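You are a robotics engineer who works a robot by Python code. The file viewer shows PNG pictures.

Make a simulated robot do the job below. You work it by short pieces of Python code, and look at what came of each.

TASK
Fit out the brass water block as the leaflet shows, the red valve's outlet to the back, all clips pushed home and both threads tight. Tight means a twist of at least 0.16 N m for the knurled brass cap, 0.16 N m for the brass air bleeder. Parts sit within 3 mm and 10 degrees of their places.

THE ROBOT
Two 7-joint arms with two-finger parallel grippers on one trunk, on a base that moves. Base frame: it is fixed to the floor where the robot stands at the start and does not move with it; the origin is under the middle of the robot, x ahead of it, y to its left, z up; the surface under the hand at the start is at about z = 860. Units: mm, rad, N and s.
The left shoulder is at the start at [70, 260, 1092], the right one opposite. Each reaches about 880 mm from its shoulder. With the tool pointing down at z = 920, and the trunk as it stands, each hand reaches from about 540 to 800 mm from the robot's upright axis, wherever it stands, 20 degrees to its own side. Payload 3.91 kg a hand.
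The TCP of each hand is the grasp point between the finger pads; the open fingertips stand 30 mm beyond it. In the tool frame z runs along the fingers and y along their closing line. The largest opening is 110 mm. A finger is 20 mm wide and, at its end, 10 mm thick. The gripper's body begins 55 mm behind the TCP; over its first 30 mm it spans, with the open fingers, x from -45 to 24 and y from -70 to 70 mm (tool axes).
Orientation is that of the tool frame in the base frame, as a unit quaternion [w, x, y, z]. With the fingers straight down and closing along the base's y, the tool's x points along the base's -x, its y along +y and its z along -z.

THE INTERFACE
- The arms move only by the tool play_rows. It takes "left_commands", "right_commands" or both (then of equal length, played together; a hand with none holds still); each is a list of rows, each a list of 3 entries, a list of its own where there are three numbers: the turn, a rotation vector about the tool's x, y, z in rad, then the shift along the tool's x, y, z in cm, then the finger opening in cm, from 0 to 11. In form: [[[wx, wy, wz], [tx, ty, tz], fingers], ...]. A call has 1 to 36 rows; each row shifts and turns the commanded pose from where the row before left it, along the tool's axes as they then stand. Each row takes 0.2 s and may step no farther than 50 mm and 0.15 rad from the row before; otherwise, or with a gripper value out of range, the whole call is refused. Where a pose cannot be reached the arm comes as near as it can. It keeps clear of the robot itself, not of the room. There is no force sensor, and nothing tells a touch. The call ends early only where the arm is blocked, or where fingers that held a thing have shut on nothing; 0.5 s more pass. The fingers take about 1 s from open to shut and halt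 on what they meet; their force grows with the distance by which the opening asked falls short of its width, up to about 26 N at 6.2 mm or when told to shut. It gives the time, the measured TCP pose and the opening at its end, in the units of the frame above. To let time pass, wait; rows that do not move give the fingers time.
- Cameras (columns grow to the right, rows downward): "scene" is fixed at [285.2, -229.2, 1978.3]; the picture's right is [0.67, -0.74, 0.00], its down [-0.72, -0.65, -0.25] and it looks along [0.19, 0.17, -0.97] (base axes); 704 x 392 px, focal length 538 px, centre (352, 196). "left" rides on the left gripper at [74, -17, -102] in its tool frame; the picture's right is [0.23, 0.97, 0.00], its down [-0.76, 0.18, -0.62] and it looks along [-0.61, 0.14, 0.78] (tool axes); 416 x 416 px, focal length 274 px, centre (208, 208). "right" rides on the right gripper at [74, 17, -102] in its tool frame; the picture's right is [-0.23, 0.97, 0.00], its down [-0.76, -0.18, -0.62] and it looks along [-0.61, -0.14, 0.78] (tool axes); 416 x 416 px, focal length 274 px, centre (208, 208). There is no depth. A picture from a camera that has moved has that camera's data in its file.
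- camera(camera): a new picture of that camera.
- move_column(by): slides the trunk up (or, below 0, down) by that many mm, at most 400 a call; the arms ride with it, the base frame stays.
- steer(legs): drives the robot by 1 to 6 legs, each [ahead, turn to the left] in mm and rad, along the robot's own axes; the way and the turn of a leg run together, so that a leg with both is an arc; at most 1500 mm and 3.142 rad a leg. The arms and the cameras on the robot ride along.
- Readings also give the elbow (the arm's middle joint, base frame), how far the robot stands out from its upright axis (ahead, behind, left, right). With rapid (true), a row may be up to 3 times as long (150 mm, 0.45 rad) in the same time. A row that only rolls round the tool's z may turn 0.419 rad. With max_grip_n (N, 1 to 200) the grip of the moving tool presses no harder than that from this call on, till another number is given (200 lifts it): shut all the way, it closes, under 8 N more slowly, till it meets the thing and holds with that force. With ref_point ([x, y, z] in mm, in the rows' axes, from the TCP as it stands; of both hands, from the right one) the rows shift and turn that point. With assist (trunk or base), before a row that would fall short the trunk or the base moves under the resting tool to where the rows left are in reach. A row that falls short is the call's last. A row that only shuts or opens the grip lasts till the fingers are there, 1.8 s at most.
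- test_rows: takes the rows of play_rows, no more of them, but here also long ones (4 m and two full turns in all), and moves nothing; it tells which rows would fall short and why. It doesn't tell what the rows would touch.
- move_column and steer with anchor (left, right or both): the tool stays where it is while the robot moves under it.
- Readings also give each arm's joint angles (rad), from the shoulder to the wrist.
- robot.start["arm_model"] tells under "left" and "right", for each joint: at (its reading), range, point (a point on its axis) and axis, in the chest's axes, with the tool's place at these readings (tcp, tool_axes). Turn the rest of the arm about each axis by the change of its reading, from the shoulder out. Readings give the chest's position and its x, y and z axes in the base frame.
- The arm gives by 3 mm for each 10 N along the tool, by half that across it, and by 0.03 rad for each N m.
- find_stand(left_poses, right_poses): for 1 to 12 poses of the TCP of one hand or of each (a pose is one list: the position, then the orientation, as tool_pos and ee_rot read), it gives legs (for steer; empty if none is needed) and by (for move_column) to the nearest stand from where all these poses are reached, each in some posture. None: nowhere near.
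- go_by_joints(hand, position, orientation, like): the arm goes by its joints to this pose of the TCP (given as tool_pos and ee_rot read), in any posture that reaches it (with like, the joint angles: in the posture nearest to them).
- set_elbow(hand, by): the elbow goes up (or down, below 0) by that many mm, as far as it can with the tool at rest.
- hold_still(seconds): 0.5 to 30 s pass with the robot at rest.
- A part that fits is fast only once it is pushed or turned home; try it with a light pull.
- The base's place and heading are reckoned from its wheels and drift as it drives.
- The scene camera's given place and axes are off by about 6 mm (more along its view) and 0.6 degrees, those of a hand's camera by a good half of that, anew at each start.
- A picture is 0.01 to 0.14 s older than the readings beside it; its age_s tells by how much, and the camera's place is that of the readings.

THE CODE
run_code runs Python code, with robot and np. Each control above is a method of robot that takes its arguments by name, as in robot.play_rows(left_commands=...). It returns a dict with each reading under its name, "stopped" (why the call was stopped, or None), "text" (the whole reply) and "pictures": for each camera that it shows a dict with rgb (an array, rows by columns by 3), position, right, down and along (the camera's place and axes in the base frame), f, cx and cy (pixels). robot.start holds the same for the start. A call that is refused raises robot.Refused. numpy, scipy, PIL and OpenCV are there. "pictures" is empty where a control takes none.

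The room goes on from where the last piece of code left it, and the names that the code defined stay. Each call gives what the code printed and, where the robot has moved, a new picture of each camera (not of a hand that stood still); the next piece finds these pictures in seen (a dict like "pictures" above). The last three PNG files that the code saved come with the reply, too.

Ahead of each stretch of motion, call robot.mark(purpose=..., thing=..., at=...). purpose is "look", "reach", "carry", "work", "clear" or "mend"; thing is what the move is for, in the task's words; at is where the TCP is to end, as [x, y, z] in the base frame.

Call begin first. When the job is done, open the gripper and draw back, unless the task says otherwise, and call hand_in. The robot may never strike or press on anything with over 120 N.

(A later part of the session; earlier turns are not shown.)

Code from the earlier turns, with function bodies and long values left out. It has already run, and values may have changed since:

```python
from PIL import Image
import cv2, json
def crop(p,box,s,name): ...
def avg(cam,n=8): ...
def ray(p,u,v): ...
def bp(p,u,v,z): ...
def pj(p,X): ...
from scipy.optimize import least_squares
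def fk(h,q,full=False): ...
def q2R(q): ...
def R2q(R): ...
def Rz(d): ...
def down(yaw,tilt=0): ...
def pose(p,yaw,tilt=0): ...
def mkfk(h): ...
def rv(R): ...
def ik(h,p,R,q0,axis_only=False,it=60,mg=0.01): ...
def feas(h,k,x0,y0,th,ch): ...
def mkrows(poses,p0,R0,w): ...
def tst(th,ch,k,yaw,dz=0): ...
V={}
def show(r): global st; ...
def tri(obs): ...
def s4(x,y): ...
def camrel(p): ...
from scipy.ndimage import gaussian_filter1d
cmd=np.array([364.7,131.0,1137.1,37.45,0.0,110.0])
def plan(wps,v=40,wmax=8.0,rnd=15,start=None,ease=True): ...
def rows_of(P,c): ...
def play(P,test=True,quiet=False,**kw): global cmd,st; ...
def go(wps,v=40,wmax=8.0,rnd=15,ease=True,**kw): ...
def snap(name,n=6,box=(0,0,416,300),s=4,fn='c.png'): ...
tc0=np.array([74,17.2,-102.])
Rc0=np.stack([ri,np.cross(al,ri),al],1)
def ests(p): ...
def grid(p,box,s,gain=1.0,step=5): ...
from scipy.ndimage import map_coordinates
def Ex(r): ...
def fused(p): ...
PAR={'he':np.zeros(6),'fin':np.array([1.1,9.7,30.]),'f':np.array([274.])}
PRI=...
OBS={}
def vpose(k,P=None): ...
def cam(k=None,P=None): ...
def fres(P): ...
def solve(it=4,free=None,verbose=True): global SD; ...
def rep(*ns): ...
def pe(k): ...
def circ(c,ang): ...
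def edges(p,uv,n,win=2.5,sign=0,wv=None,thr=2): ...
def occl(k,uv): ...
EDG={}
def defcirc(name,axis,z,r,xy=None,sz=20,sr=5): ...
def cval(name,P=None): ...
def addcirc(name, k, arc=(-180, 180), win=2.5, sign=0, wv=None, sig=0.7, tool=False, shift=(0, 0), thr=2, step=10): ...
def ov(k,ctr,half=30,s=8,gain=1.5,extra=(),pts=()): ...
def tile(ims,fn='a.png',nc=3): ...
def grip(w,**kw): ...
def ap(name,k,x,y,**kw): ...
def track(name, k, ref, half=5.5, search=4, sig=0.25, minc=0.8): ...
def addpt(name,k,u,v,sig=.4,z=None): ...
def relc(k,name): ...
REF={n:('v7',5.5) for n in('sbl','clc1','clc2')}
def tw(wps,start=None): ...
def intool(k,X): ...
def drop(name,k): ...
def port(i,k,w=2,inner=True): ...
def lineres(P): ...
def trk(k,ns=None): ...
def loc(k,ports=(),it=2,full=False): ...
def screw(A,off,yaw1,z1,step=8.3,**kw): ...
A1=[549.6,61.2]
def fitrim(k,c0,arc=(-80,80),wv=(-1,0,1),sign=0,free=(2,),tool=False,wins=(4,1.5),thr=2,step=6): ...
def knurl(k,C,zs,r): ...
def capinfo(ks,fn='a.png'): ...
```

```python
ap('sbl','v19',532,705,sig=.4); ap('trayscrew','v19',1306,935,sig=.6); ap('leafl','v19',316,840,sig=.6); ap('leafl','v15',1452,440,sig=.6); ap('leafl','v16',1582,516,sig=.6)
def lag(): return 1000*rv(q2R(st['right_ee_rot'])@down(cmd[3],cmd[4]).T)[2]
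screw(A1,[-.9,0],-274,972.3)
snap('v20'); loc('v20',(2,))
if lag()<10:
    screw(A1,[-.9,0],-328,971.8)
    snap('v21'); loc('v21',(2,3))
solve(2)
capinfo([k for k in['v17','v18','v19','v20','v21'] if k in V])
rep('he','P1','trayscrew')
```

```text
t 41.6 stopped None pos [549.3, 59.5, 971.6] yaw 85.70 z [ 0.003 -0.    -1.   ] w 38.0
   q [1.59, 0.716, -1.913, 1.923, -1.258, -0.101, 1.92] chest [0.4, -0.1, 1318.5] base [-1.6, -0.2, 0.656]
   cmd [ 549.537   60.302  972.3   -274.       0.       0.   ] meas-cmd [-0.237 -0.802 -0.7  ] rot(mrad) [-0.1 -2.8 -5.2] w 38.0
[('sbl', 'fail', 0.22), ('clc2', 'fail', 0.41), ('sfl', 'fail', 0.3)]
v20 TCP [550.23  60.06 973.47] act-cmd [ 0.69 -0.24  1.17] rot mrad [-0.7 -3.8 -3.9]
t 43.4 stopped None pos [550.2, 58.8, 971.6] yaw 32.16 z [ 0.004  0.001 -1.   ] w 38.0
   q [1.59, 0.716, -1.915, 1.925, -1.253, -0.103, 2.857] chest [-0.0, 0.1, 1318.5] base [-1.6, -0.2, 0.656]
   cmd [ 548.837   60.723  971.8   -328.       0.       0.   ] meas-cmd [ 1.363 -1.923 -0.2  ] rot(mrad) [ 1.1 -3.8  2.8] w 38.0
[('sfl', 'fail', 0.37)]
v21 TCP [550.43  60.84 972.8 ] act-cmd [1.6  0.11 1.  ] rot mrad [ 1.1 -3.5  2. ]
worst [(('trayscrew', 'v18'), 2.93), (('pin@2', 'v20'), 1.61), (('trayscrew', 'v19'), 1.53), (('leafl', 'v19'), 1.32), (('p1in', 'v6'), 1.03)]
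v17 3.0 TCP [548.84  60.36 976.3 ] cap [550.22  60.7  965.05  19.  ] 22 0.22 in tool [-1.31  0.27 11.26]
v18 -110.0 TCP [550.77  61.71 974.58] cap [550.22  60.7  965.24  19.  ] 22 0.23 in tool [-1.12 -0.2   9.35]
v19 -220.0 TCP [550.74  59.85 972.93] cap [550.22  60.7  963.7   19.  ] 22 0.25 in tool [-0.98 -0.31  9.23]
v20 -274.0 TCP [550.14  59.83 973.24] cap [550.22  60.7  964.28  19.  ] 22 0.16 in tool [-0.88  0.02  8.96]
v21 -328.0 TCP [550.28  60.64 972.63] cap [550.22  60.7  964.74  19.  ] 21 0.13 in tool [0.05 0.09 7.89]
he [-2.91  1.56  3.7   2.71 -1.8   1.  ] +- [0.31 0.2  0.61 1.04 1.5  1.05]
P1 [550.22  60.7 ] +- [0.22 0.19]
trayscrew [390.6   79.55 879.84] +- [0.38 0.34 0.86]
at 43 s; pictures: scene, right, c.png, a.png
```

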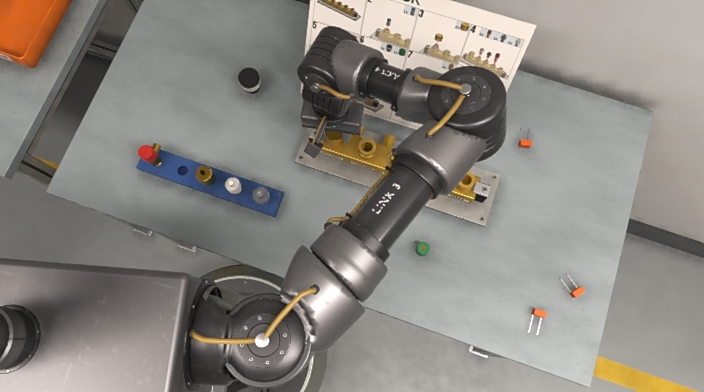

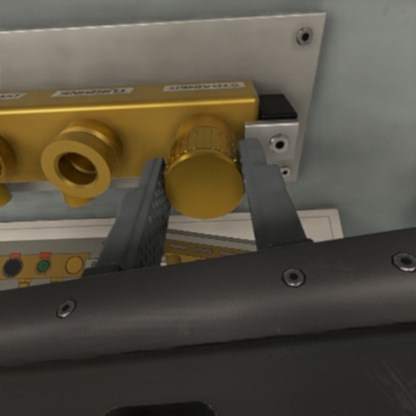

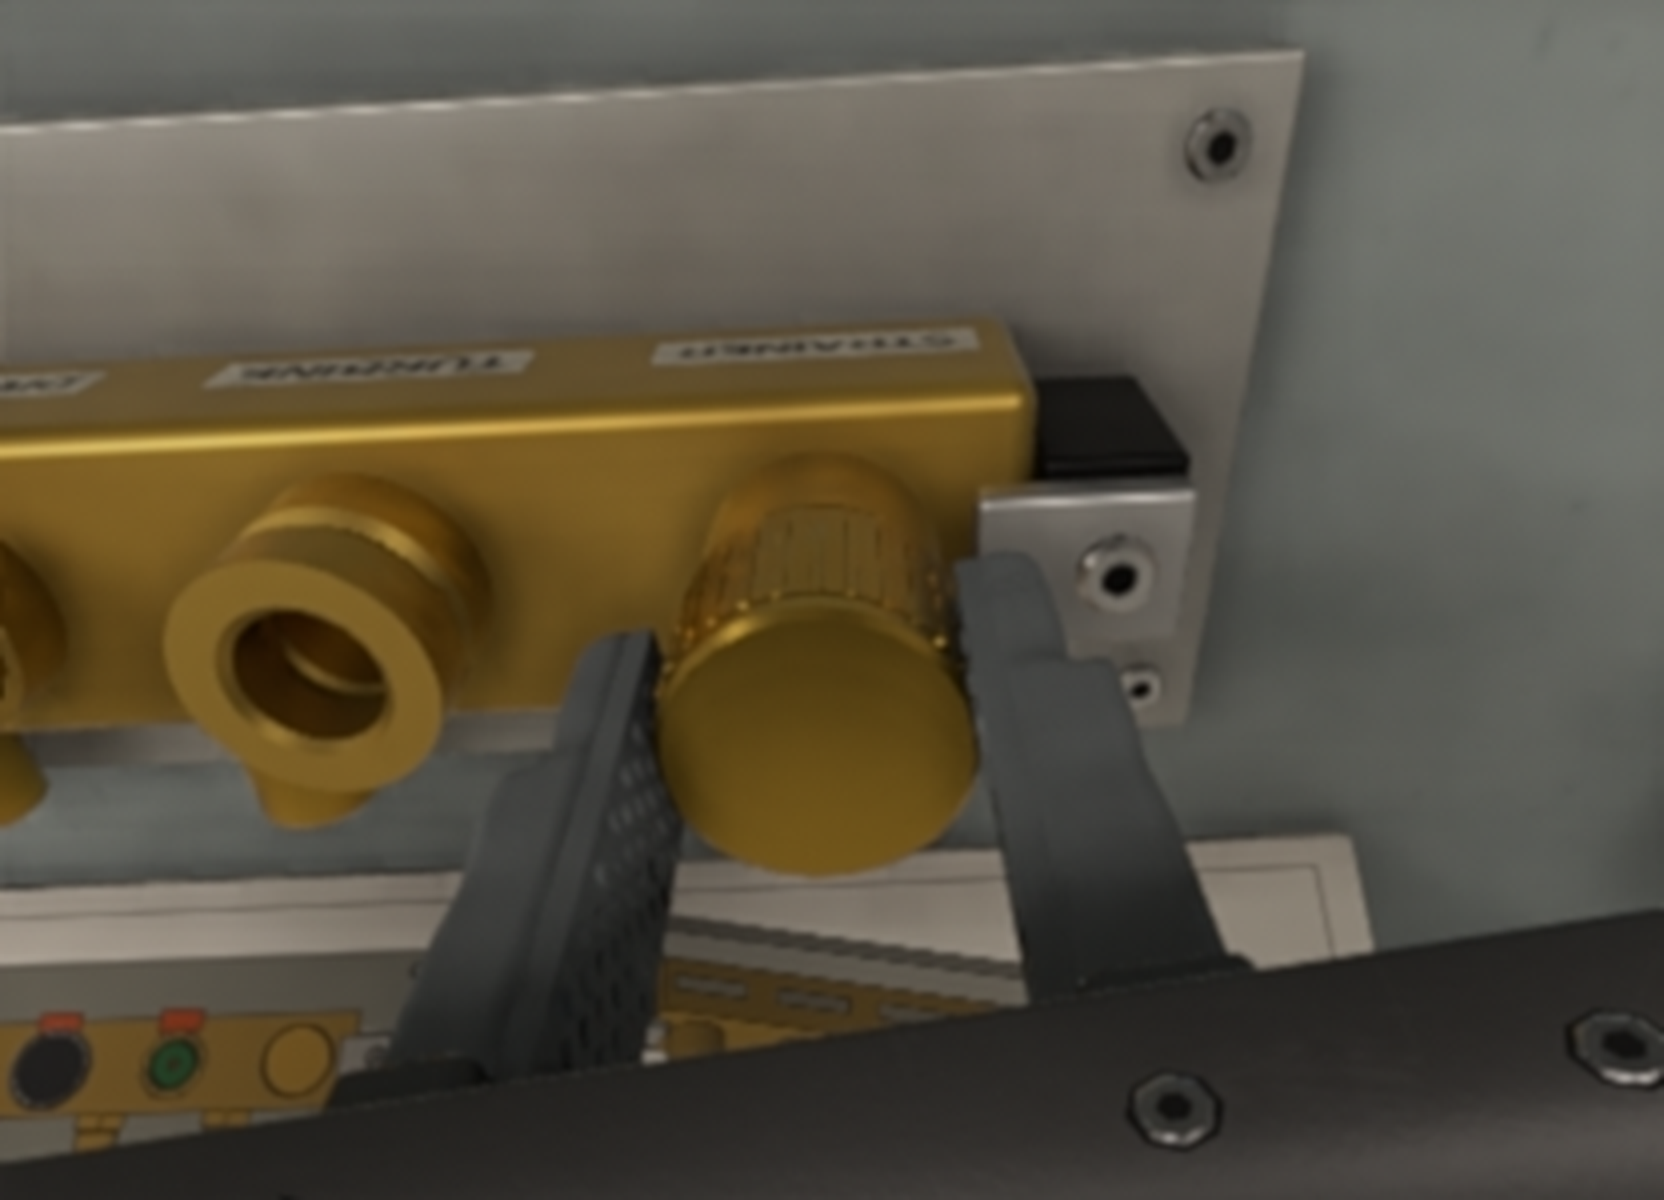

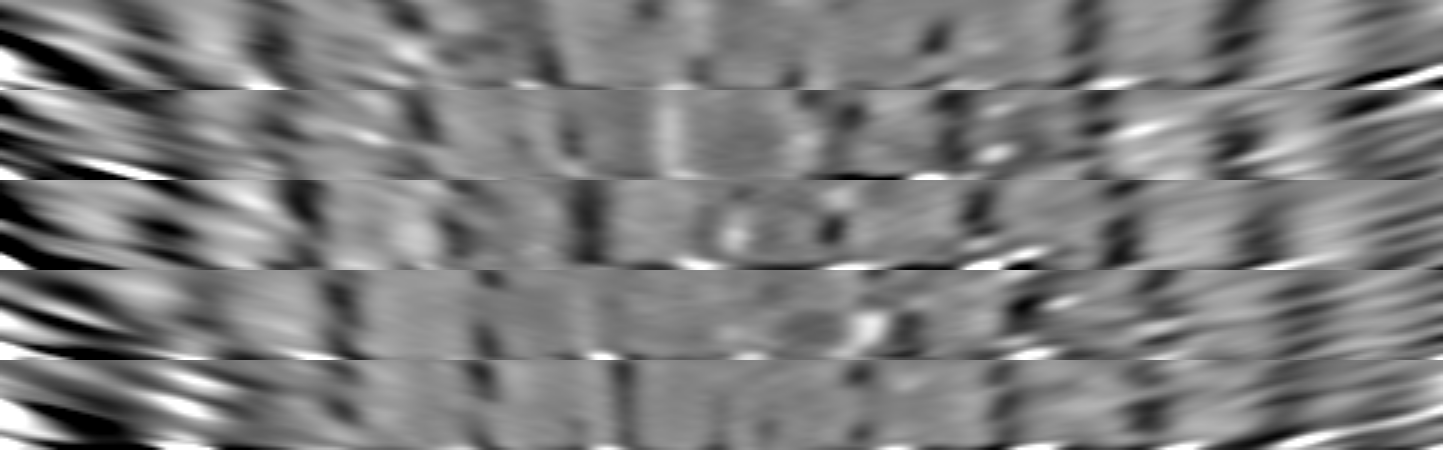

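```python
def pj(p,X):
    d=np.asarray(X,float)-p['position']; z=d@p['along']; x=d@p['right']/z; y=d@p['down']/z; s=p['f']*(1+p.get('k1',0)*np.minimum(x*x+y*y,1.5))
    return np.stack([p['cx']+s*x,p['cy']+s*y],-1)
def ray(p,u,v):
    x=(u-p['cx'])/p['f']; y=(v-p['cy'])/p['f']; s=1
    for _ in range(4): s=1+p.get('k1',0)*(x*x+y*y)/s/s
    d=p['along']+p['right']*x/s+p['down']*y/s; return d/np.linalg.norm(d)
def cam(k=None,P=None):
    P=P or PAR
    t=tc0+P['he'][:3]; Rc=Ex(P['he'][3:]/1000)@Rc0
    if k is not None:
        tt,R=vpose(k,P); t=tt+R@t; Rc=R@Rc
    return {'position':t,'right':Rc[:,0],'down':Rc[:,1],'along':Rc[:,2],'f':P['f'][0],'cx':208.,'cy':208.,'k1':P['f'][1]/100}
PAR['f']=np.array([274.,0]); PRI['f']=(PAR['f'].copy(),np.array([3,3.]))
def dark(name,k,r=3.2,sig=.3,guess=None):
    X=PAR[name].copy(); c=cam(k)
    if guess is not None: X=bp(c,guess[0]/4,guess[1]/4,X[2])
    uv=pj(c,X+np.array([[a,b,0] for a in(-2.5,2.5) for b in(-2.5,2.5)]))
    if (uv<2).any() or (uv>414).any() or (guess is None and occl(k,uv).any()) or (X-c['position'])@c['along']<20: return None
    g=np.arange(-7,7.01,.2); xx,yy=np.meshgrid(g,g); uv=pj(c,np.stack([X[0]+xx,X[1]+yy,0*xx+X[2]],-1))
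    I=map_coordinates(V[k]['f32'].mean(2),[uv[...,1]-.5,uv[...,0]-.5],order=3,mode='nearest'); d=np.zeros(2)
    for _ in range(6):
        rr=np.hypot(xx-d[0],yy-d[1]); lo=np.percentile(I[rr<r],3); hi=np.median(I[(rr>r-.4)&(rr<r+.4)]); w=np.clip((lo+.55*(hi-lo)-I)/(.3*(hi-lo)+1e-6),0,1)*(rr<r)
        if w.sum()<5: return None
        d=np.array([(w*xx).sum(),(w*yy).sum()])/w.sum()
    if hi-lo<30 or lo>.55*hi or np.linalg.norm(d)>2.5 or np.percentile(I[(rr>r-.4)&(rr<r+.2)],10)<lo+.4*(hi-lo): return None
    addpt(name,k,*pj(c,X+np.r_[d,0]),sig=sig); return name,d.round(2).tolist()
SCR=['sbl','sfl','clampl']
for n in SCR: REF.pop(n)
def trk(k,ns=None,pr=True):
    out=[dark(n,k) for n in SCR]
    for n,(ref,half) in REF.items():
        if ref!=k: out.append(track(n,k,ref,half,sig=.6))
    if pr: print(k,[o for o in out if o])
ap('leafl','v21',1348,835,sig=.6); print(dark('sbl','v21',guess=(1140,689)))
for k in['v7','v8','v9','v10','v15','v16','v17','v18','v19','v20','v21']: trk(k)
solve(3)
for k in('v19','v20','v21'): port(2,k,1.5)
solve(3)
rep('he','f','P1','pout','trayscrew','sbl','sfl','clampl','leafl')
capinfo(['v17','v18','v19','v20','v21'])
crop(V['v20'],(0,0,416,300),3,'c.png')
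```

```text
('sbl', [0.29, 0.26])
v7 [('sbl', [0.29, -0.06]), ('clampl', [0.29, -0.02])]
v8 [('sbl', [0.36, 0.01]), ('clampl', [0.38, -0.01]), ('clc1', [-0.07, -0.13], 0.99), ('clc2', [-0.05, 0.23], 0.99)]
v9 [('sbl', [0.45, 0.15]), ('clampl', [0.41, -0.07]), ('clc1', [-0.15, 0.23], 0.88), ('clc2', [0.06, 0.26], 0.96)]
v10 [('sbl', [0.33, 0.15]), ('clampl', [0.31, 0.01]), ('clc1', [-0.13, -0.03], 0.97), ('clc2', [-0.2, -0.03], 0.99)]
v15 [('sbl', [0.58, 0.26]), ('clampl', [0.44, 0.08]), ('clc1', [0.18, -0.14], 0.98), ('clc2', [0.31, -0.26], 0.99)]
v16 [('sbl', [0.56, 0.21]), ('clampl', [0.45, 0.0]), ('clc1', [0.07, -0.02], 0.97)]
v17 [('sbl', [0.48, 0.14]), ('clampl', [0.34, -0.02]), ('clc1', [0.09, -0.03], 0.97)]
v18 [('sfl', [-0.33, -0.2]), ('clampl', [0.39, -0.09]), ('clc1', [-0.04, 0.31], 0.82), ('clc2', [0.01, -0.25], 0.93)]
v19 [('sfl', [-1.28, 0.36]), ('clc1', 'fail', 0.02)]
v20 [('sfl', [0.31, 1.51]), ('clc2', 'fail', 0.41)]
v21 [('clc1', [1.52, 1.64], 0.95)]
worst [(('sbl', 'v21'), 6.18), (('clc1', 'v21'), 3.22), (('leafl', 'v21'), 3.14), (('trayscrew', 'v18'), 2.49), (('pin@2', 'v20'), 1.56)]
worst [(('sbl', 'v21'), 6.01), (('clc1', 'v21'), 3.14), (('leafl', 'v21'), 3.02), (('trayscrew', 'v18'), 2.46), (('pin@2', 'v20'), 1.62)]
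he [-3.14  1.41  3.75  2.01 -0.72  0.63] +- [0.39 0.22 0.69 1.01 1.51 1.06]
f [273.74  -0.02] +- [0.84 0.27]
P1 [550.29  60.66] +- [0.22 0.19]
pout [941.79  18.14] +- [0.61 0.05]
trayscrew [390.59  79.63 879.41] +- [0.41 0.35 0.86]
sbl [570.8  137.52 873.36] +- [0.27 0.31 0.88]
sfl [481.79 100.93 875.06] +- [0.37 0.27 0.89]
clampl [533.37 101.12 920.12] +- [0.2  0.18 0.72]
leafl [594.5  210.61 864.2 ] +- [0.49 0.64 1.06]
v17 3.0 TCP [548.86  60.41 976.23] cap [550.29  60.66 964.92  19.  ] 22 0.13 in tool [-1.36  0.18 11.32]
v18 -110.0 TCP [550.55  61.67 974.71] cap [550.29  60.66 965.51  19.  ] 21 0.12 in tool [-1.02  0.08  9.2 ]
v19 -220.0 TCP [551.06  59.93 973.18] cap [550.29  60.66 963.83  19.  ] 22 0.12 in tool [-1.09 -0.05  9.35]
v20 -274.0 TCP [550.05  59.71 973.11] cap [550.29  60.66 964.03  19.  ] 22 0.01 in tool [-0.97 -0.14  9.08]
v21 -328.0 TCP [549.99  60.73 972.7 ] cap [550.29  60.66 964.49  19.  ] 21 0.13 in tool [-0.19 -0.21  8.22]
at 43 s; pictures: a.png, c.png
```

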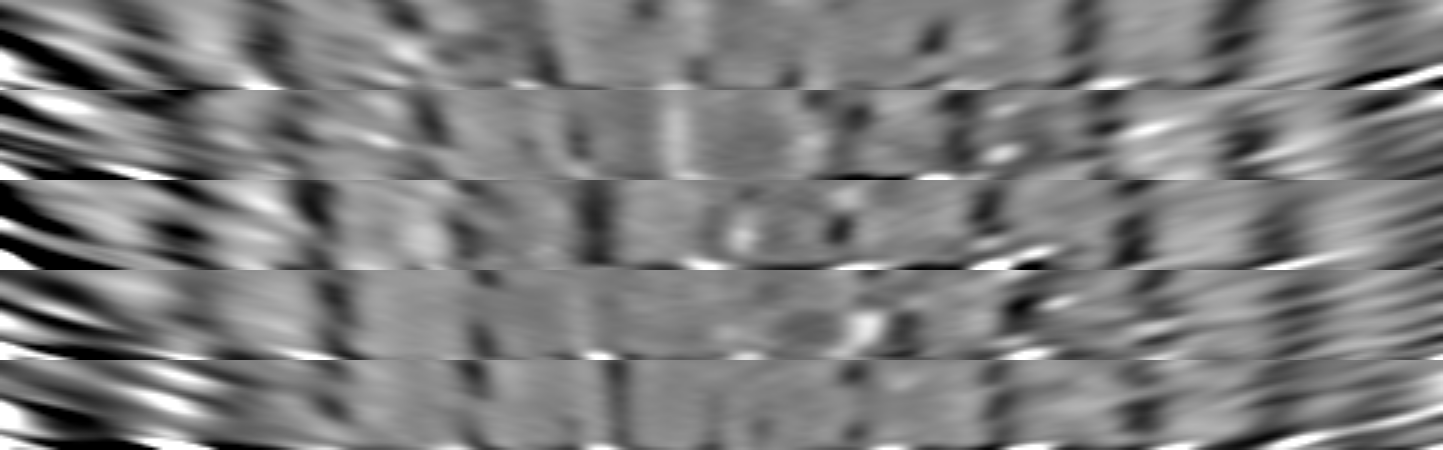

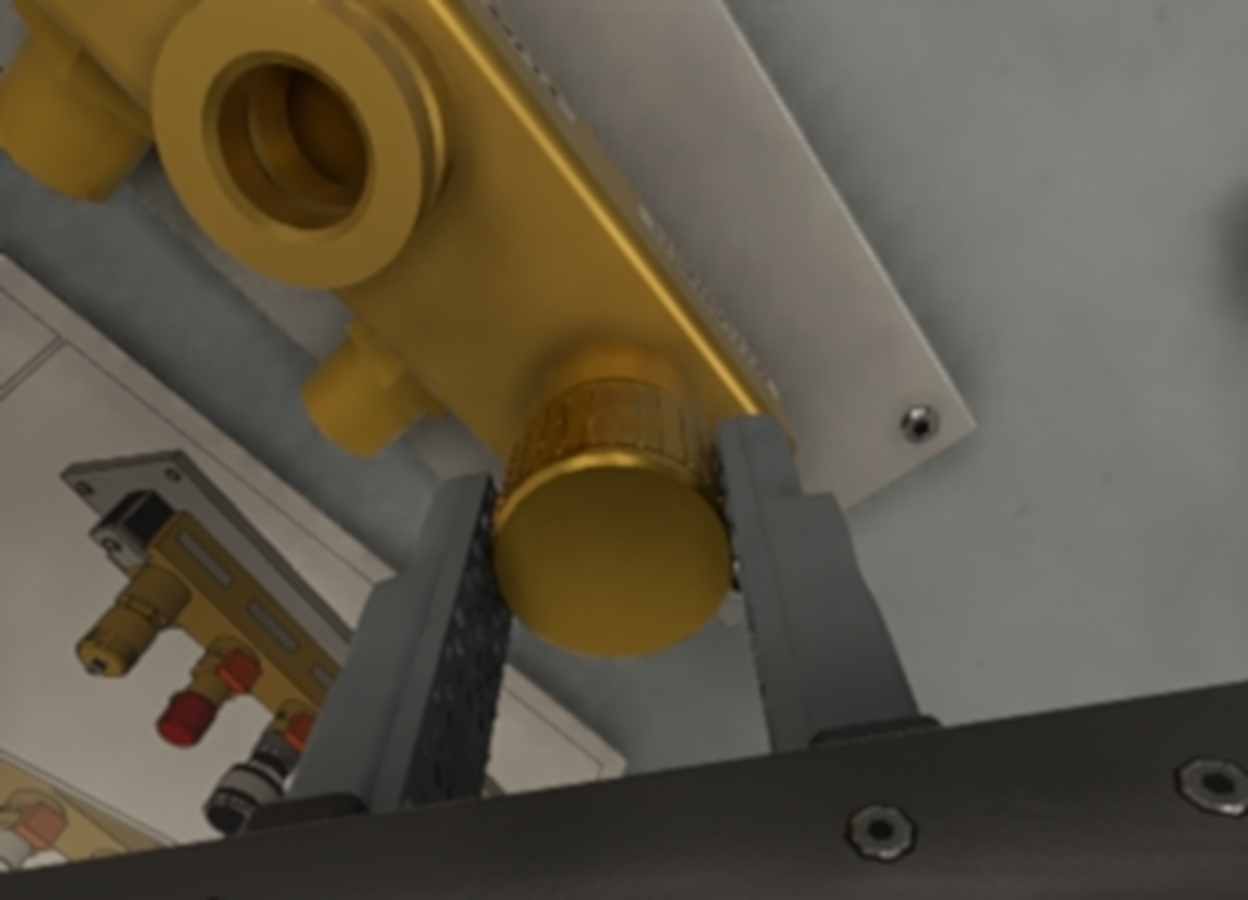

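```python
for k in V:
    if k in PRI: PRI[k]=(np.zeros(6),np.array([.8,.8,.8,3,3,3.]))
for k in('v18','v19','v20','v21'): PRI[k]=(np.zeros(6),np.array([1.5,1.5,1.5,6,6,15.]))
print(dark('sfl','v21',guess=(1221,146)),dark('clampl','v21',guess=(1119,578)))
ap('sfl','v21',1221,146); ap('clampl','v21',1119,578); addpt('leafl','v20',627/3,762/3,sig=.6); addpt('sfl','v20',920/3,424/3); OBS.pop(('sfl','v19'),None)
solve(5)
for k in('v19','v20','v21'): port(2,k,1.5)
solve(3)
rep('he','f','P1','pout','trayscrew','sbl','sfl','clampl','leafl',*[k for k in V if k in PAR])
capinfo(['v17','v18','v19','v20','v21'])
tile([ov(k,cval('pout@2')[:3],60,4,1.3) for k in('v19','v20','v21')],'b.png')
```

```text
('sfl', [0.23, 0.28]) ('clampl', [0.26, 0.24])
worst [(('pin@2', 'v20'), 1.75), (('sbl', 'v1'), 1.11), (('clampl', 'v1'), 1.05), (('pin@2', 'v19'), 1.04), (('p1in', 'v6'), 1.02)]
worst [(('pin@2', 'v20'), 2.12), ('pz', 1.56), (('sbl', 'v1'), 1.1), (('clampl', 'v1'), 1.04), (('p1in', 'v6'), 1.02)]
he [-2.58  1.47  3.19  1.81 -1.73  0.18] +- [0.52 0.34 0.79 1.71 2.21 1.42]
f [274.52  -0.23] +- [1.08 0.31]
P1 [550.3   60.81] +- [0.39 0.32]
pout [942.22  18.13] +- [0.78 0.05]
trayscrew [390.72  79.28 879.76] +- [0.52 0.51 1.15]
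sbl [570.3  137.52 875.05] +- [0.48 0.46 1.17]
sfl [481.26 100.27 874.84] +- [0.44 0.41 1.13]
clampl [533.26 101.34 920.7 ] +- [0.36 0.31 0.91]
leafl [593.25 210.1  866.23] +- [0.7  0.84 1.34]
v1 [-0.29 -0.1   0.19 -0.28 -0.14 -1.34] +- [0.56 0.61 0.66 2.22 2.17 1.53]
v2 [-0.5  -0.29  0.14 -1.16  0.07  0.89] +- [0.48 0.47 0.68 2.65 2.73 2.09]
v3 [ 0.24  0.33 -0.32  0.31  0.34 -0.93] +- [0.42 0.4  0.56 2.84 2.86 2.69]
v4 [ 0.3   0.03  0.48 -0.28 -0.52  0.85] +- [0.44 0.4  0.52 2.86 2.93 2.8 ]
v5 [ 0.02 -0.05 -0.04 -0.18  0.    0.  ] +- [0.49 0.41 0.58 2.96 2.99 2.95]
v6 [-0.45 -0.45 -0.69  0.48 -1.01 -1.87] +- [0.52 0.51 0.55 2.49 2.43 2.16]
v7 [ 0.3   0.14  0.35  0.14 -0.2   0.12] +- [0.38 0.35 0.51 1.91 2.36 1.83]
v8 [ 0.12 -0.33  0.4  -0.75 -0.2   0.36] +- [0.34 0.33 0.49 1.91 2.36 1.79]
v9 [-0.02 -0.32  0.1  -0.78 -0.03 -0.1 ] +- [0.37 0.35 0.65 2.59 2.63 2.58]
v10 [ 0.58  0.23 -0.59 -0.19 -1.48 -0.21] +- [0.35 0.33 0.39 1.88 2.4  1.56]
v11 [-0.3   0.07 -0.2   0.38  0.85 -0.14] +- [0.66 0.68 0.7  2.87 2.81 2.94]
v12 [ 0.56  0.2  -0.03  0.08 -0.33  0.  ] +- [0.54 0.58 0.69 2.97 2.96 3.  ]
v13 [-0.43 -0.14  0.06  0.15  0.07 -0.01] +- [0.6  0.56 0.65 2.98 2.98 3.  ]
v15 [ 0.03  0.04 -0.14 -0.37  1.43  0.3 ] +- [0.36 0.34 0.38 1.72 2.32 1.53]
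v16 [-0.17  0.15 -0.61 -0.25  1.24 -0.28] +- [0.32 0.33 0.35 1.82 2.39 1.58]
v17 [-0.12 -0.07  0.35  0.57  0.33 -0.35] +- [0.32 0.32 0.36 1.93 2.43 1.64]
v18 [ 0.05  0.34  0.48 -1.48  0.84 14.03] +- [0.71 0.48 1.12 5.46 4.68 4.72]
v19 [ 0.25  0.38  1.18  2.69 -1.41  6.05] +- [0.54 0.46 0.64 3.97 4.3  2.95]
v20 [0.17 0.45 0.41 0.06 2.21 6.56] +- [0.43 0.48 0.53 3.63 4.33 3.49]
v21 [ 0.01  0.79 -0.08 -0.21 -0.92 18.77] +- [0.38 0.39 0.4  2.96 3.67 2.64]
v17 3.0 TCP [549.    60.58 976.46] cap [550.3   60.81 965.38  19.  ] 22 0.13 in tool [-1.23  0.16 11.09]
v18 -110.0 TCP [550.91  62.11 975.04] cap [550.3   60.81 965.5   19.  ] 22 0.13 in tool [-1.4  -0.17  9.55]
v19 -220.0 TCP [550.8   60.04 973.84] cap [550.3   60.81 964.8   19.  ] 22 0.27 in tool [-0.9  -0.24  9.04]
v20 -274.0 TCP [550.    60.18 973.2 ] cap [550.3   60.81 964.56  19.  ] 21 0.13 in tool [-0.66 -0.25  8.64]
v21 -328.0 TCP [549.56  60.36 972.2 ] cap [550.3   60.81 963.45  19.  ] 22 0.25 in tool [-0.84 -0.01  8.75]
at 43 s; pictures: a.png, b.png
```

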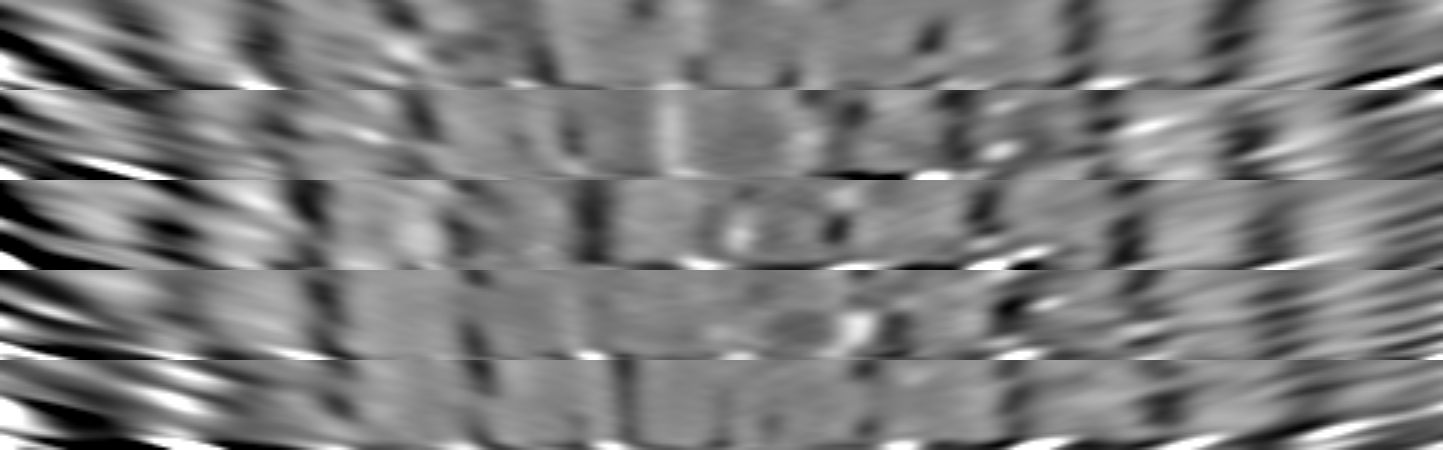

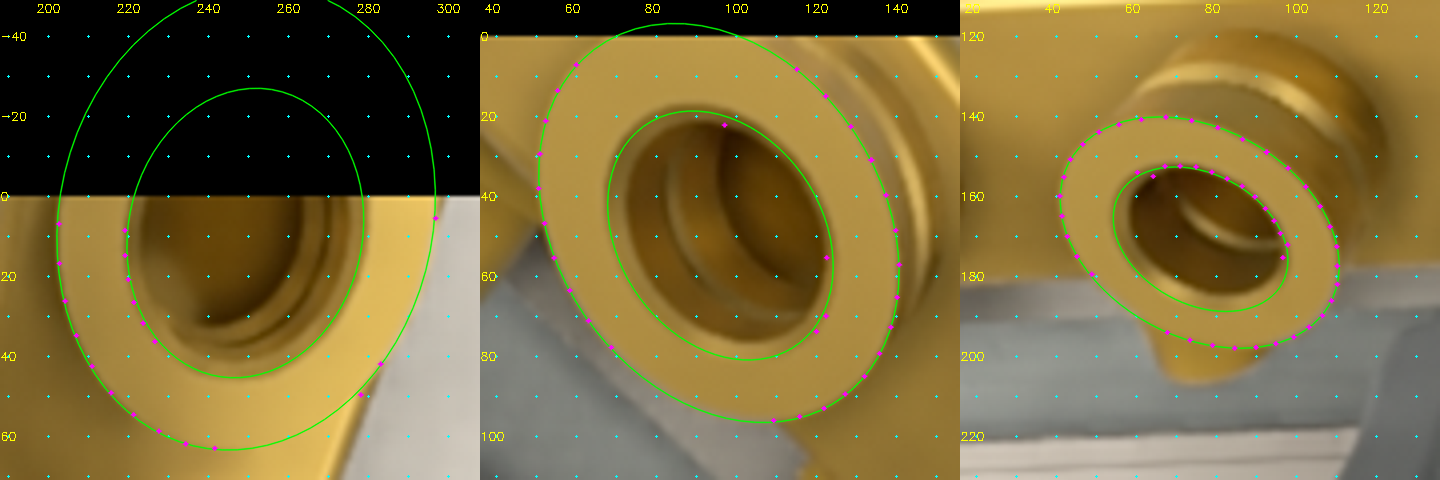

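```python
p=snap('v22',fn=None); print(p['age_s'],V['v21']['age_s'],p['position'],V['v21']['position'],p['right'],V['v21']['right'])
print(np.abs(p['f32']-V['v21']['f32']).mean(),np.abs(p['f32']-V['v21']['f32']).max())
vpose('v22'); PRI['v22']=PRI['v21']; PAR['v22']=PAR['v21'].copy()
drop('pin@2','v20'); drop('pin@2','v19')
loc('v22',(2,)); rep('v22')
for k in('v17','v18','v19','v20','v21','v22'): print(k); pe(k)
Image.fromarray(np.clip(128+4*(p['f32']-V['v21']['f32']),0,255).astype(np.uint8)).resize((832,832)).save('a.png')
```

```text
0.118 0.118 [ 478.1   35.5 1074.1] [ 478.1   35.5 1074.1] [-0.324  0.946 -0.001] [-0.324  0.946 -0.001]
2.185430663420447 6.833333333333343
v22 [('sfl', [0.25, 0.28])]
v22 TCP [549.37  60.37 972.22] act-cmd [ 0.53 -0.35  0.42] rot mrad [-0.6 -4.2 22.1]
v22 [-0.18  0.8  -0.06 -1.71 -0.91 20.39] +- [0.33 0.28 0.23 4.35 4.08 2.97]
v17
    [0.2 0.2 4.7] [ 0.209 -7.995 -2.37 ]
    [0.679 0.3   2.377] [ 1.332 -7.906 -1.757]
    [ 0.152 -1.012  3.726] [-0.406 -6.97  -3.162]
v18
    [ 1.626 -0.552  1.6  ] [-1.638 -1.147  5.29 ]
    [1.666 0.325 1.064] [-1.914 -1.408  4.202]
    [ 0.003 -0.282  1.914] [-2.278 -1.994  4.91 ]
v19
    [ 0.311 -1.321 -0.2  ] [-1.369 -3.76  -2.316]
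    [ 1.168  0.515 -0.065] [-1.502 -3.824 -3.265]
    [-0.454 -1.804 -0.648] [-2.474 -1.359 -1.853]
v20
    [-0.237 -0.802 -0.7  ] [-0.099 -2.827 -5.169]
    [1.657 0.663 1.088] [-0.251 -4.7   -1.308]
    [-0.345 -1.346  0.935] [-1.624 -3.529 -5.546]
v21
    [ 1.363 -1.923 -0.2  ] [ 1.102 -3.845  2.764]
    [ 1.389 -0.481  0.508] [ 0.266 -2.804  1.217]
    [-0.288 -1.081  0.98 ] [ 1.716 -3.332  1.298]
v22
    [ 1.363 -1.923 -0.2  ] [ 1.102 -3.845  2.764]
    [ 1.389 -0.481  0.508] [ 0.266 -2.804  1.217]
    [-0.288 -1.081  0.98 ] [ 1.716 -3.332  1.298]
at 43 s; pictures: a.png
```

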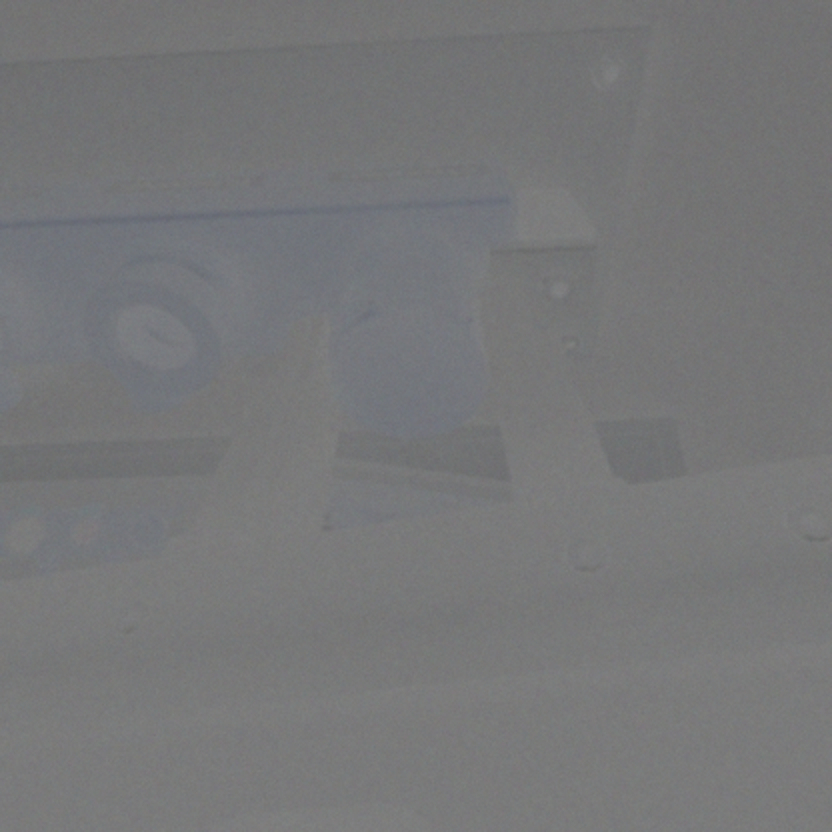

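```python
def hold(s=.5):
    r=robot.hold_still(seconds=s); show(r); print('lag',lag())
print([(k,V[k]['age_s']) for k in V])
for key in [q for q in OBS if isinstance(q,tuple) and q[1]=='v22']: OBS.pop(key)
hold()
snap('v23',fn=None); vpose('v23'); PRI['v23']=PRI['v21']; loc('v23',(2,)); loc('v23',(2,)); rep('v23'); pe('v23')
capinfo(['v17','v18','v19','v20','v21','v23'])
```

```text
[('v0', 0.114), ('v1', 0.114), ('v2', 0.091), ('v3', 0.12), ('v4', 0.116), ('v5', 0.111), ('v6', 0.103), ('v7', 0.097), ('v8', 0.093), ('v9', 0.12), ('v10', 0.095), ('v11', 0.104), ('v12', 0.116), ('v13', 0.095), ('v14', 0.123), ('v15', 0.113), ('v16', 0.091), ('v17', 0.104), ('v18', 0.109), ('v19', 0.097), ('v20', 0.108), ('v21', 0.118), ('v22', 0.118)]
t 43.9 stopped None pos [550.2, 58.8, 971.6] yaw 31.94 z [ 0.004 -0.001 -1.   ] w 38.0
   q [1.59, 0.716, -1.915, 1.925, -1.253, -0.103, 2.859] chest [0.1, 0.2, 1318.5] base [-1.6, -0.2, 0.656]
lag -1.0815252735061367
v23 [('sfl', [0.19, -0.45])]
v23 TCP [549.49  60.35 972.18] act-cmd [ 0.65 -0.38  0.38] rot mrad [ 0.3 -3.9  3.2]
v23 [('sfl', [0.0, 0.0])]
v23 TCP [549.49  60.36 972.18] act-cmd [ 0.65 -0.37  0.38] rot mrad [ 0.1 -3.8  3.1]
v23 [-0.07  0.78 -0.11 -0.36 -0.29  3.7 ] +- [0.34 0.28 0.23 4.36 4.14 2.97]
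    [ 1.363 -1.923 -0.2  ] [-0.82  -4.398 -1.082]
    [ 1.433 -0.462  0.52 ] [ 0.405 -2.917 -0.108]
    [-0.288 -1.081  0.98 ] [ 1.719 -3.33  -0.702]
v17 3.0 TCP [549.    60.58 976.46] cap [550.3   60.81 965.38  19.  ] 22 0.13 in tool [-1.23  0.16 11.09]
v18 -110.0 TCP [550.91  62.11 975.04] cap [550.3   60.81 965.5   19.  ] 22 0.13 in tool [-1.4  -0.17  9.55]
v19 -220.0 TCP [550.8   60.04 973.84] cap [550.3   60.81 964.8   19.  ] 22 0.27 in tool [-0.9  -0.24  9.04]
v20 -274.0 TCP [550.    60.18 973.2 ] cap [550.3   60.81 964.56  19.  ] 21 0.13 in tool [-0.66 -0.25  8.64]
v21 -328.0 TCP [549.56  60.36 972.2 ] cap [550.3   60.81 963.45  19.  ] 22 0.25 in tool [-0.84 -0.01  8.75]
v23 -328.0 TCP [549.49  60.36 972.18] cap [550.3   60.81 963.31  19.  ] 22 0.26 in tool [-0.9  -0.03  8.88]
at 44 s; pictures: scene, a.png
```

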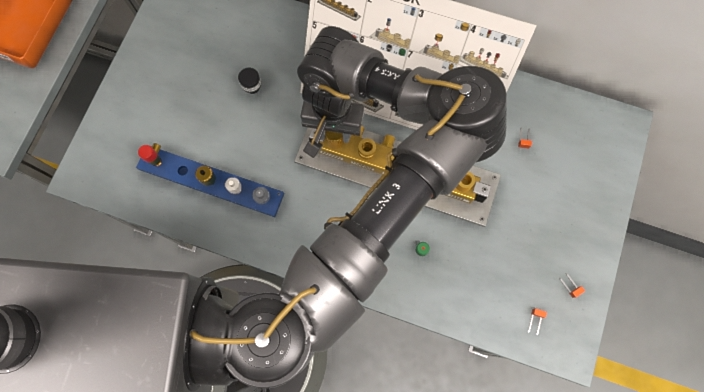

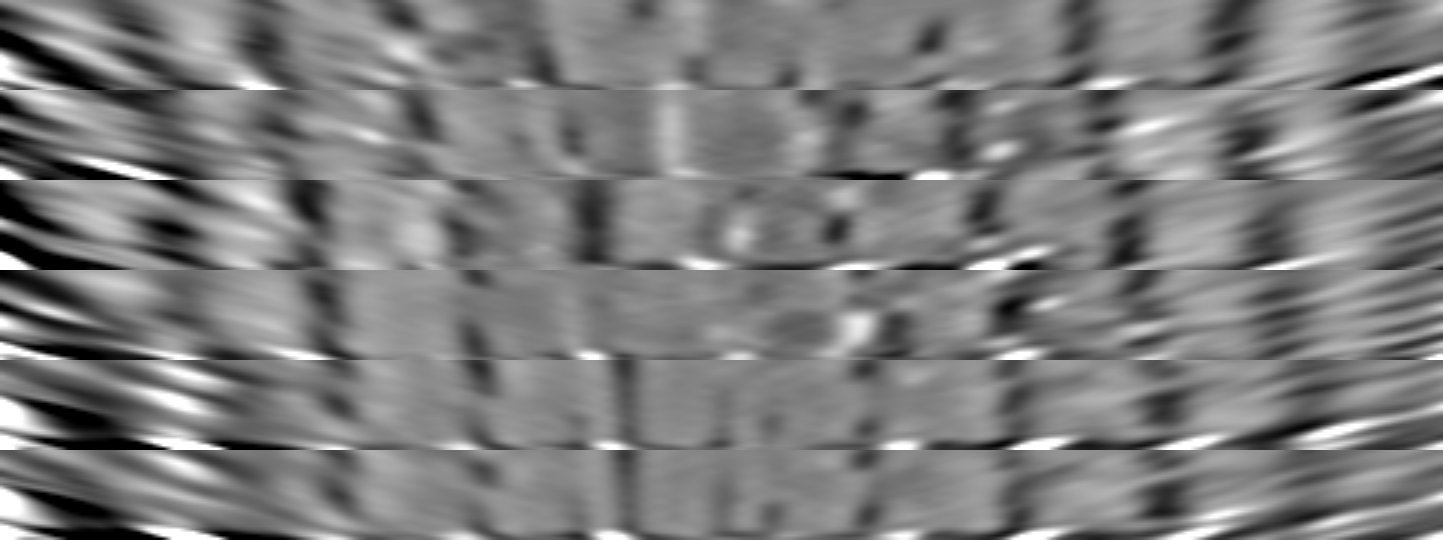

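```python
def roll(yaw1,start,step=23.5):
    n=int(np.ceil(abs(yaw1-start[3])/step))+1; pr=np.ones(n); pr[0]=pr[-1]=.5; s=np.cumsum(pr)/pr.sum(); P=[]
    for x in s:
        c=start.copy(); c[3]+=(yaw1-start[3])*x; P.append(c)
    return P
def screw(A,off,yaw1,z1,step=8.3,**kw):
    n=int(np.ceil(abs(yaw1-cmd[3])/step)); P=[]
    for i in list(range(1,n+1))+[n]:
        c=cmd.copy(); c[3]+=(yaw1-cmd[3])*i/n; c[2]+=(z1-cmd[2])*i/n; c[:2]=np.array(A)-(down(c[3])@np.r_[off,0])[:2]; P.append(c)
    return play(P,**kw)
c=cmd.copy(); c[5]=50; c1=c.copy(); c1[:3]=[549.7,61.1,974]
P=[c,c1]+roll(0,c1); c2=P[-1].copy(); c2[5]=0
play(P+[c2],max_grip_n=18)
snap('v24',fn=None); loc('v24',(2,3))
screw([549.7,61.1],[0,0],-66,973)
snap('v25'); loc('v25',(2,))
capinfo(['v23','v24','v25'])
```

```text
t 48.8 stopped None pos [550.4, 59.2, 971.6] yaw -0.11 z [ 0.004 -0.    -1.   ] w 37.9
   q [1.74, 0.653, -2.175, 1.941, -1.058, -0.052, -2.824] chest [0.0, 0.1, 1319.5] base [-1.6, -0.2, 0.656]
   cmd [549.7  61.1 974.    0.    0.    0. ] meas-cmd [ 0.7 -1.9 -2.4] rot(mrad) [ 0. -4. -2.] w 37.9
v24 [('sbl', [0.32, -0.19]), ('clampl', [0.28, -0.11]), ('clc1', [0.22, -0.17], 0.96)]
v24 TCP [549.7   60.78 972.08] act-cmd [-0.   -0.32 -1.92] rot mrad [ 0.1 -4.6  0.4]
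t 50.8 stopped None pos [549.9, 60.1, 971.8] yaw -66.08 z [ 0.002 -0.001 -1.   ] w 37.9
   q [1.686, 0.681, -2.073, 1.932, -1.138, -0.066, -1.688] chest [-0.1, 0.7, 1318.1] base [-1.6, -0.2, 0.656]
   cmd [549.7  61.1 973.  -66.    0.    0. ] meas-cmd [ 0.2 -1.  -1.2] rot(mrad) [-1.1 -1.7 -1.3] w 37.9
v25 [('sfl', [0.33, 0.45]), ('clampl', [0.31, -0.39]), ('clc1', 'fail', 0.59), ('clc2', [0.65, -0.21], 0.96)]
v25 TCP [550.01  61.19 972.22] act-cmd [ 0.31  0.09 -0.78] rot mrad [-0.6 -1.4  0. ]
v23 -328.0 TCP [549.49  60.36 972.18] cap [550.3   60.81 963.31  19.  ] 22 0.26 in tool [-0.9  -0.03  8.88]
v24 0.0 TCP [549.7   60.78 972.08] cap [550.3   60.81 963.53  19.  ] 22 0.02 in tool [-0.56  0.03  8.55]
v25 -66.0 TCP [550.01  61.19 972.22] cap [550.3   60.81 963.56  19.  ] 14 0.41 in tool [-0.46  0.1   8.66]
at 51 s; pictures: scene, right, c.png, a.png
```

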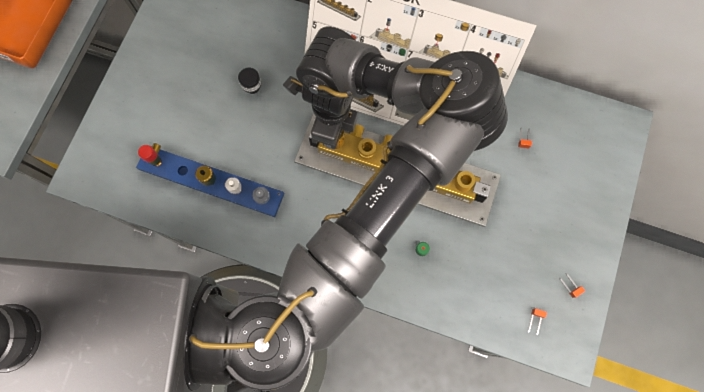

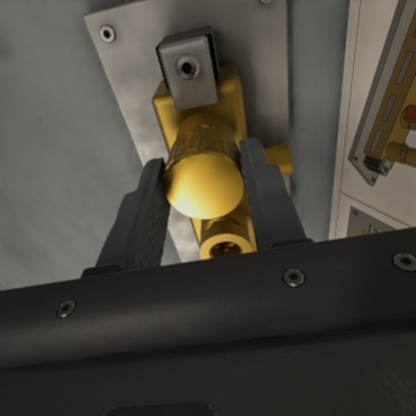

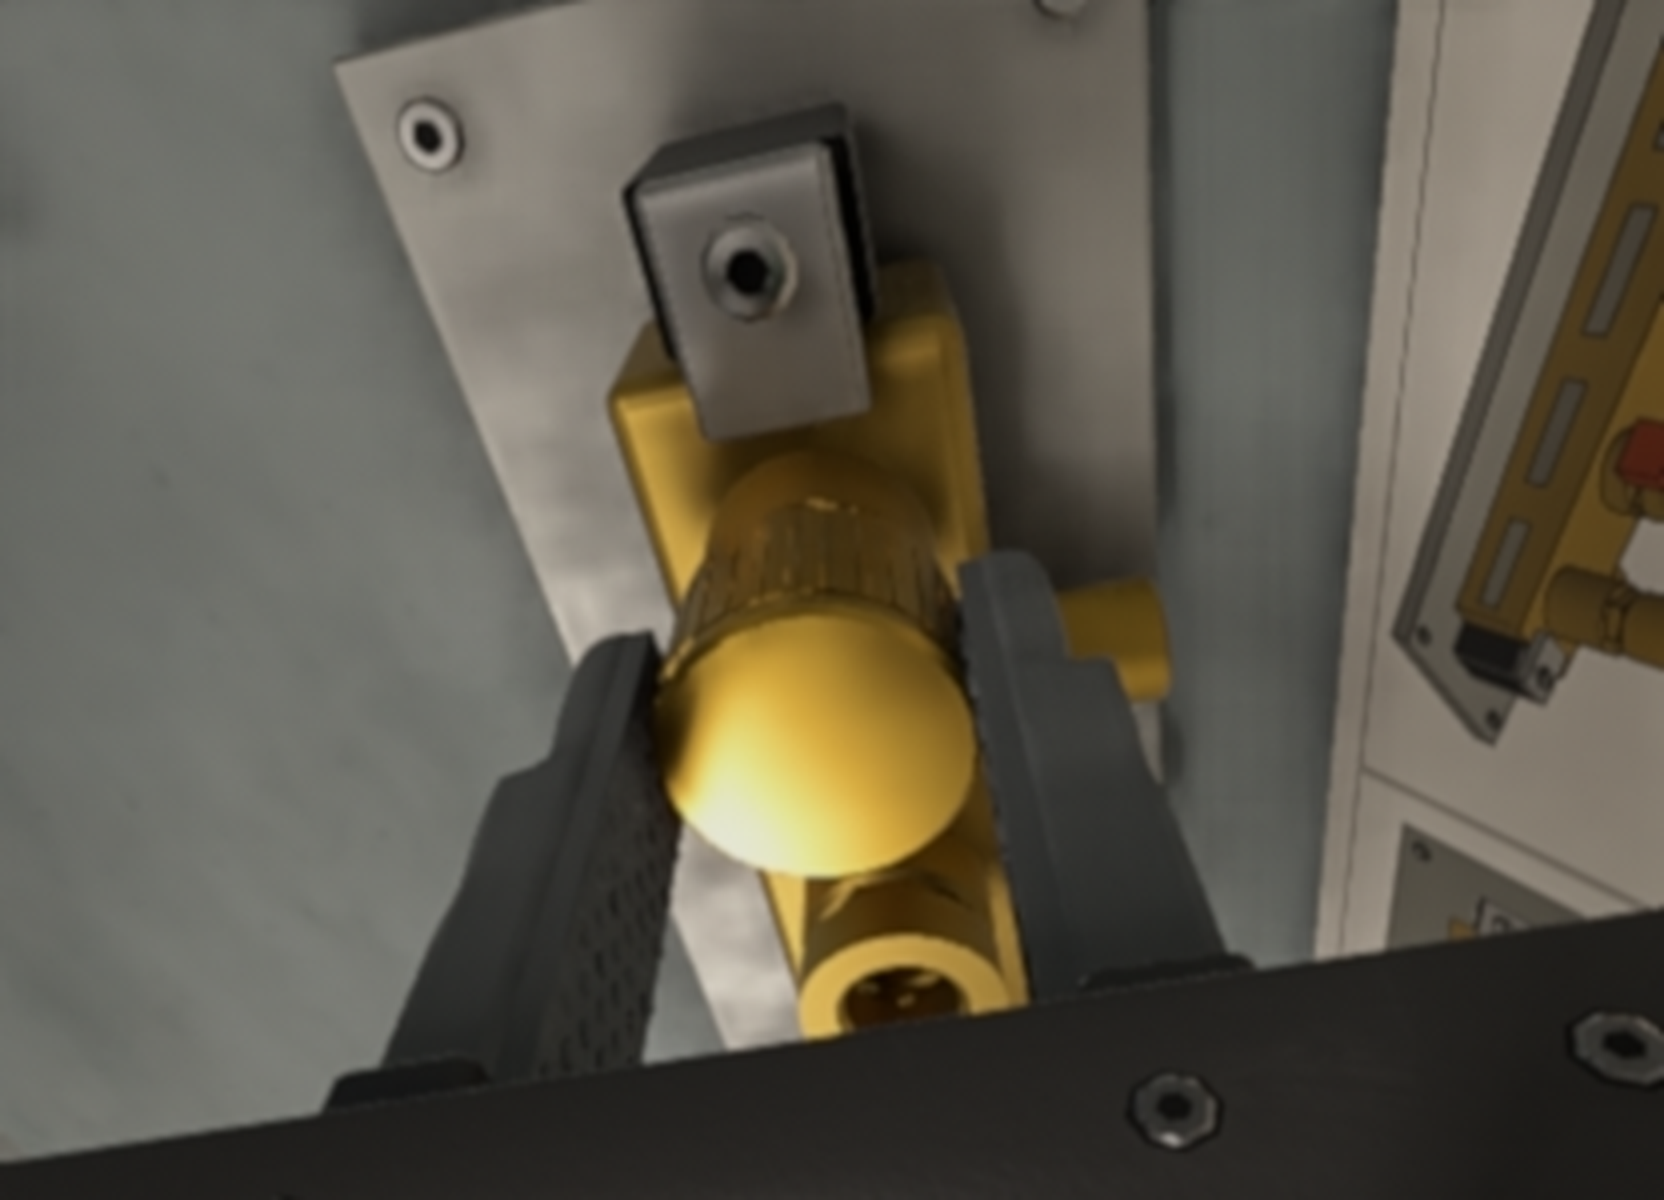

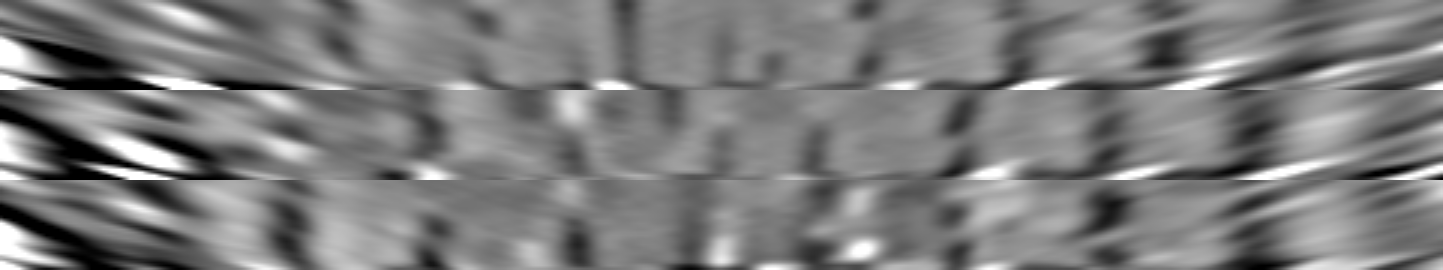

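```python
def phase(k,C,zs,r,per=12):
    I=knurl(k,C,zs,r); A=np.arange(-60,60.1,.25); pr=np.median(np.minimum(I,1.03),0); ph=np.arange(0,per,.25)
    sc=[np.mean(np.interp([a for a in p+per*np.arange(-8,8) if abs(a)<46],A,pr)) for p in ph]; return ph[np.argmin(sc)],round(float((np.mean(sc)-min(sc))/np.std(sc)),1)
def capph(k):
    t,R=vpose(k); C=[*PAR['P1'],t[2]-8.7]; return phase(k,C,np.linspace(C[2]-22,C[2]-4,30),19.7)
for k in['v17','v18','v19','v20','v21','v23','v24','v25']: print(k,capph(k))
ks=['v24','v25']; ph0=capph('v25')[0]
for i in range(4):
    screw([549.7,61.1],[-.2,0],cmd[3]-66,cmd[2]-.45,quiet=True)
    k=f'v{26+i}'; snap(k); loc(k,(2,)); ks.append(k); ph=capph(k); print('lag',lag(),'phase',ph)
    if lag()>7 or abs((ph[0]-ph0+6)%12-6)>3: break
    ph0=ph[0]
capinfo(ks)
```

```text
v17 (np.float64(5.75), 2.0)
v18 (np.float64(11.25), 1.7)
v19 (np.float64(2.25), 1.9)
v20 (np.float64(3.25), 2.1)
v21 (np.float64(0.0), 2.0)
v23 (np.float64(0.0), 2.0)
v24 (np.float64(8.0), 2.3)
v25 (np.float64(8.0), 2.1)
   cmd [ 549.834   61.249  972.55  -132.       0.       0.   ] meas-cmd [ 2.366 -0.949 -1.55 ] rot(mrad) [-3.7 -1.6  2.8] w 37.9
v26 [('sbl', [2.07, -1.07]), ('sfl', [1.62, 0.63]), ('clampl', [1.14, -0.2]), ('clc2', [0.92, -0.47], 0.94)]
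v26 TCP [549.57  60.81 970.43] act-cmd [-0.27 -0.44 -2.12] rot mrad [-2.9  0.   4.3]
lag 2.751934972600023 phase (np.float64(0.5), 1.7)
v24 0.0 TCP [549.7   60.78 972.08] cap [550.3   60.81 963.53  19.  ] 22 0.02 in tool [-0.56  0.03  8.55]
v25 -66.0 TCP [550.01  61.19 972.22] cap [550.3   60.81 963.56  19.  ] 14 0.41 in tool [-0.46  0.1   8.66]
v26 -132.0 TCP [549.57  60.81 970.43] cap [550.3   60.81 962.68  19.  ] 22 0.27 in tool [0.51 0.53 7.75]
at 53 s; pictures: scene, right, c.png, a.png
```

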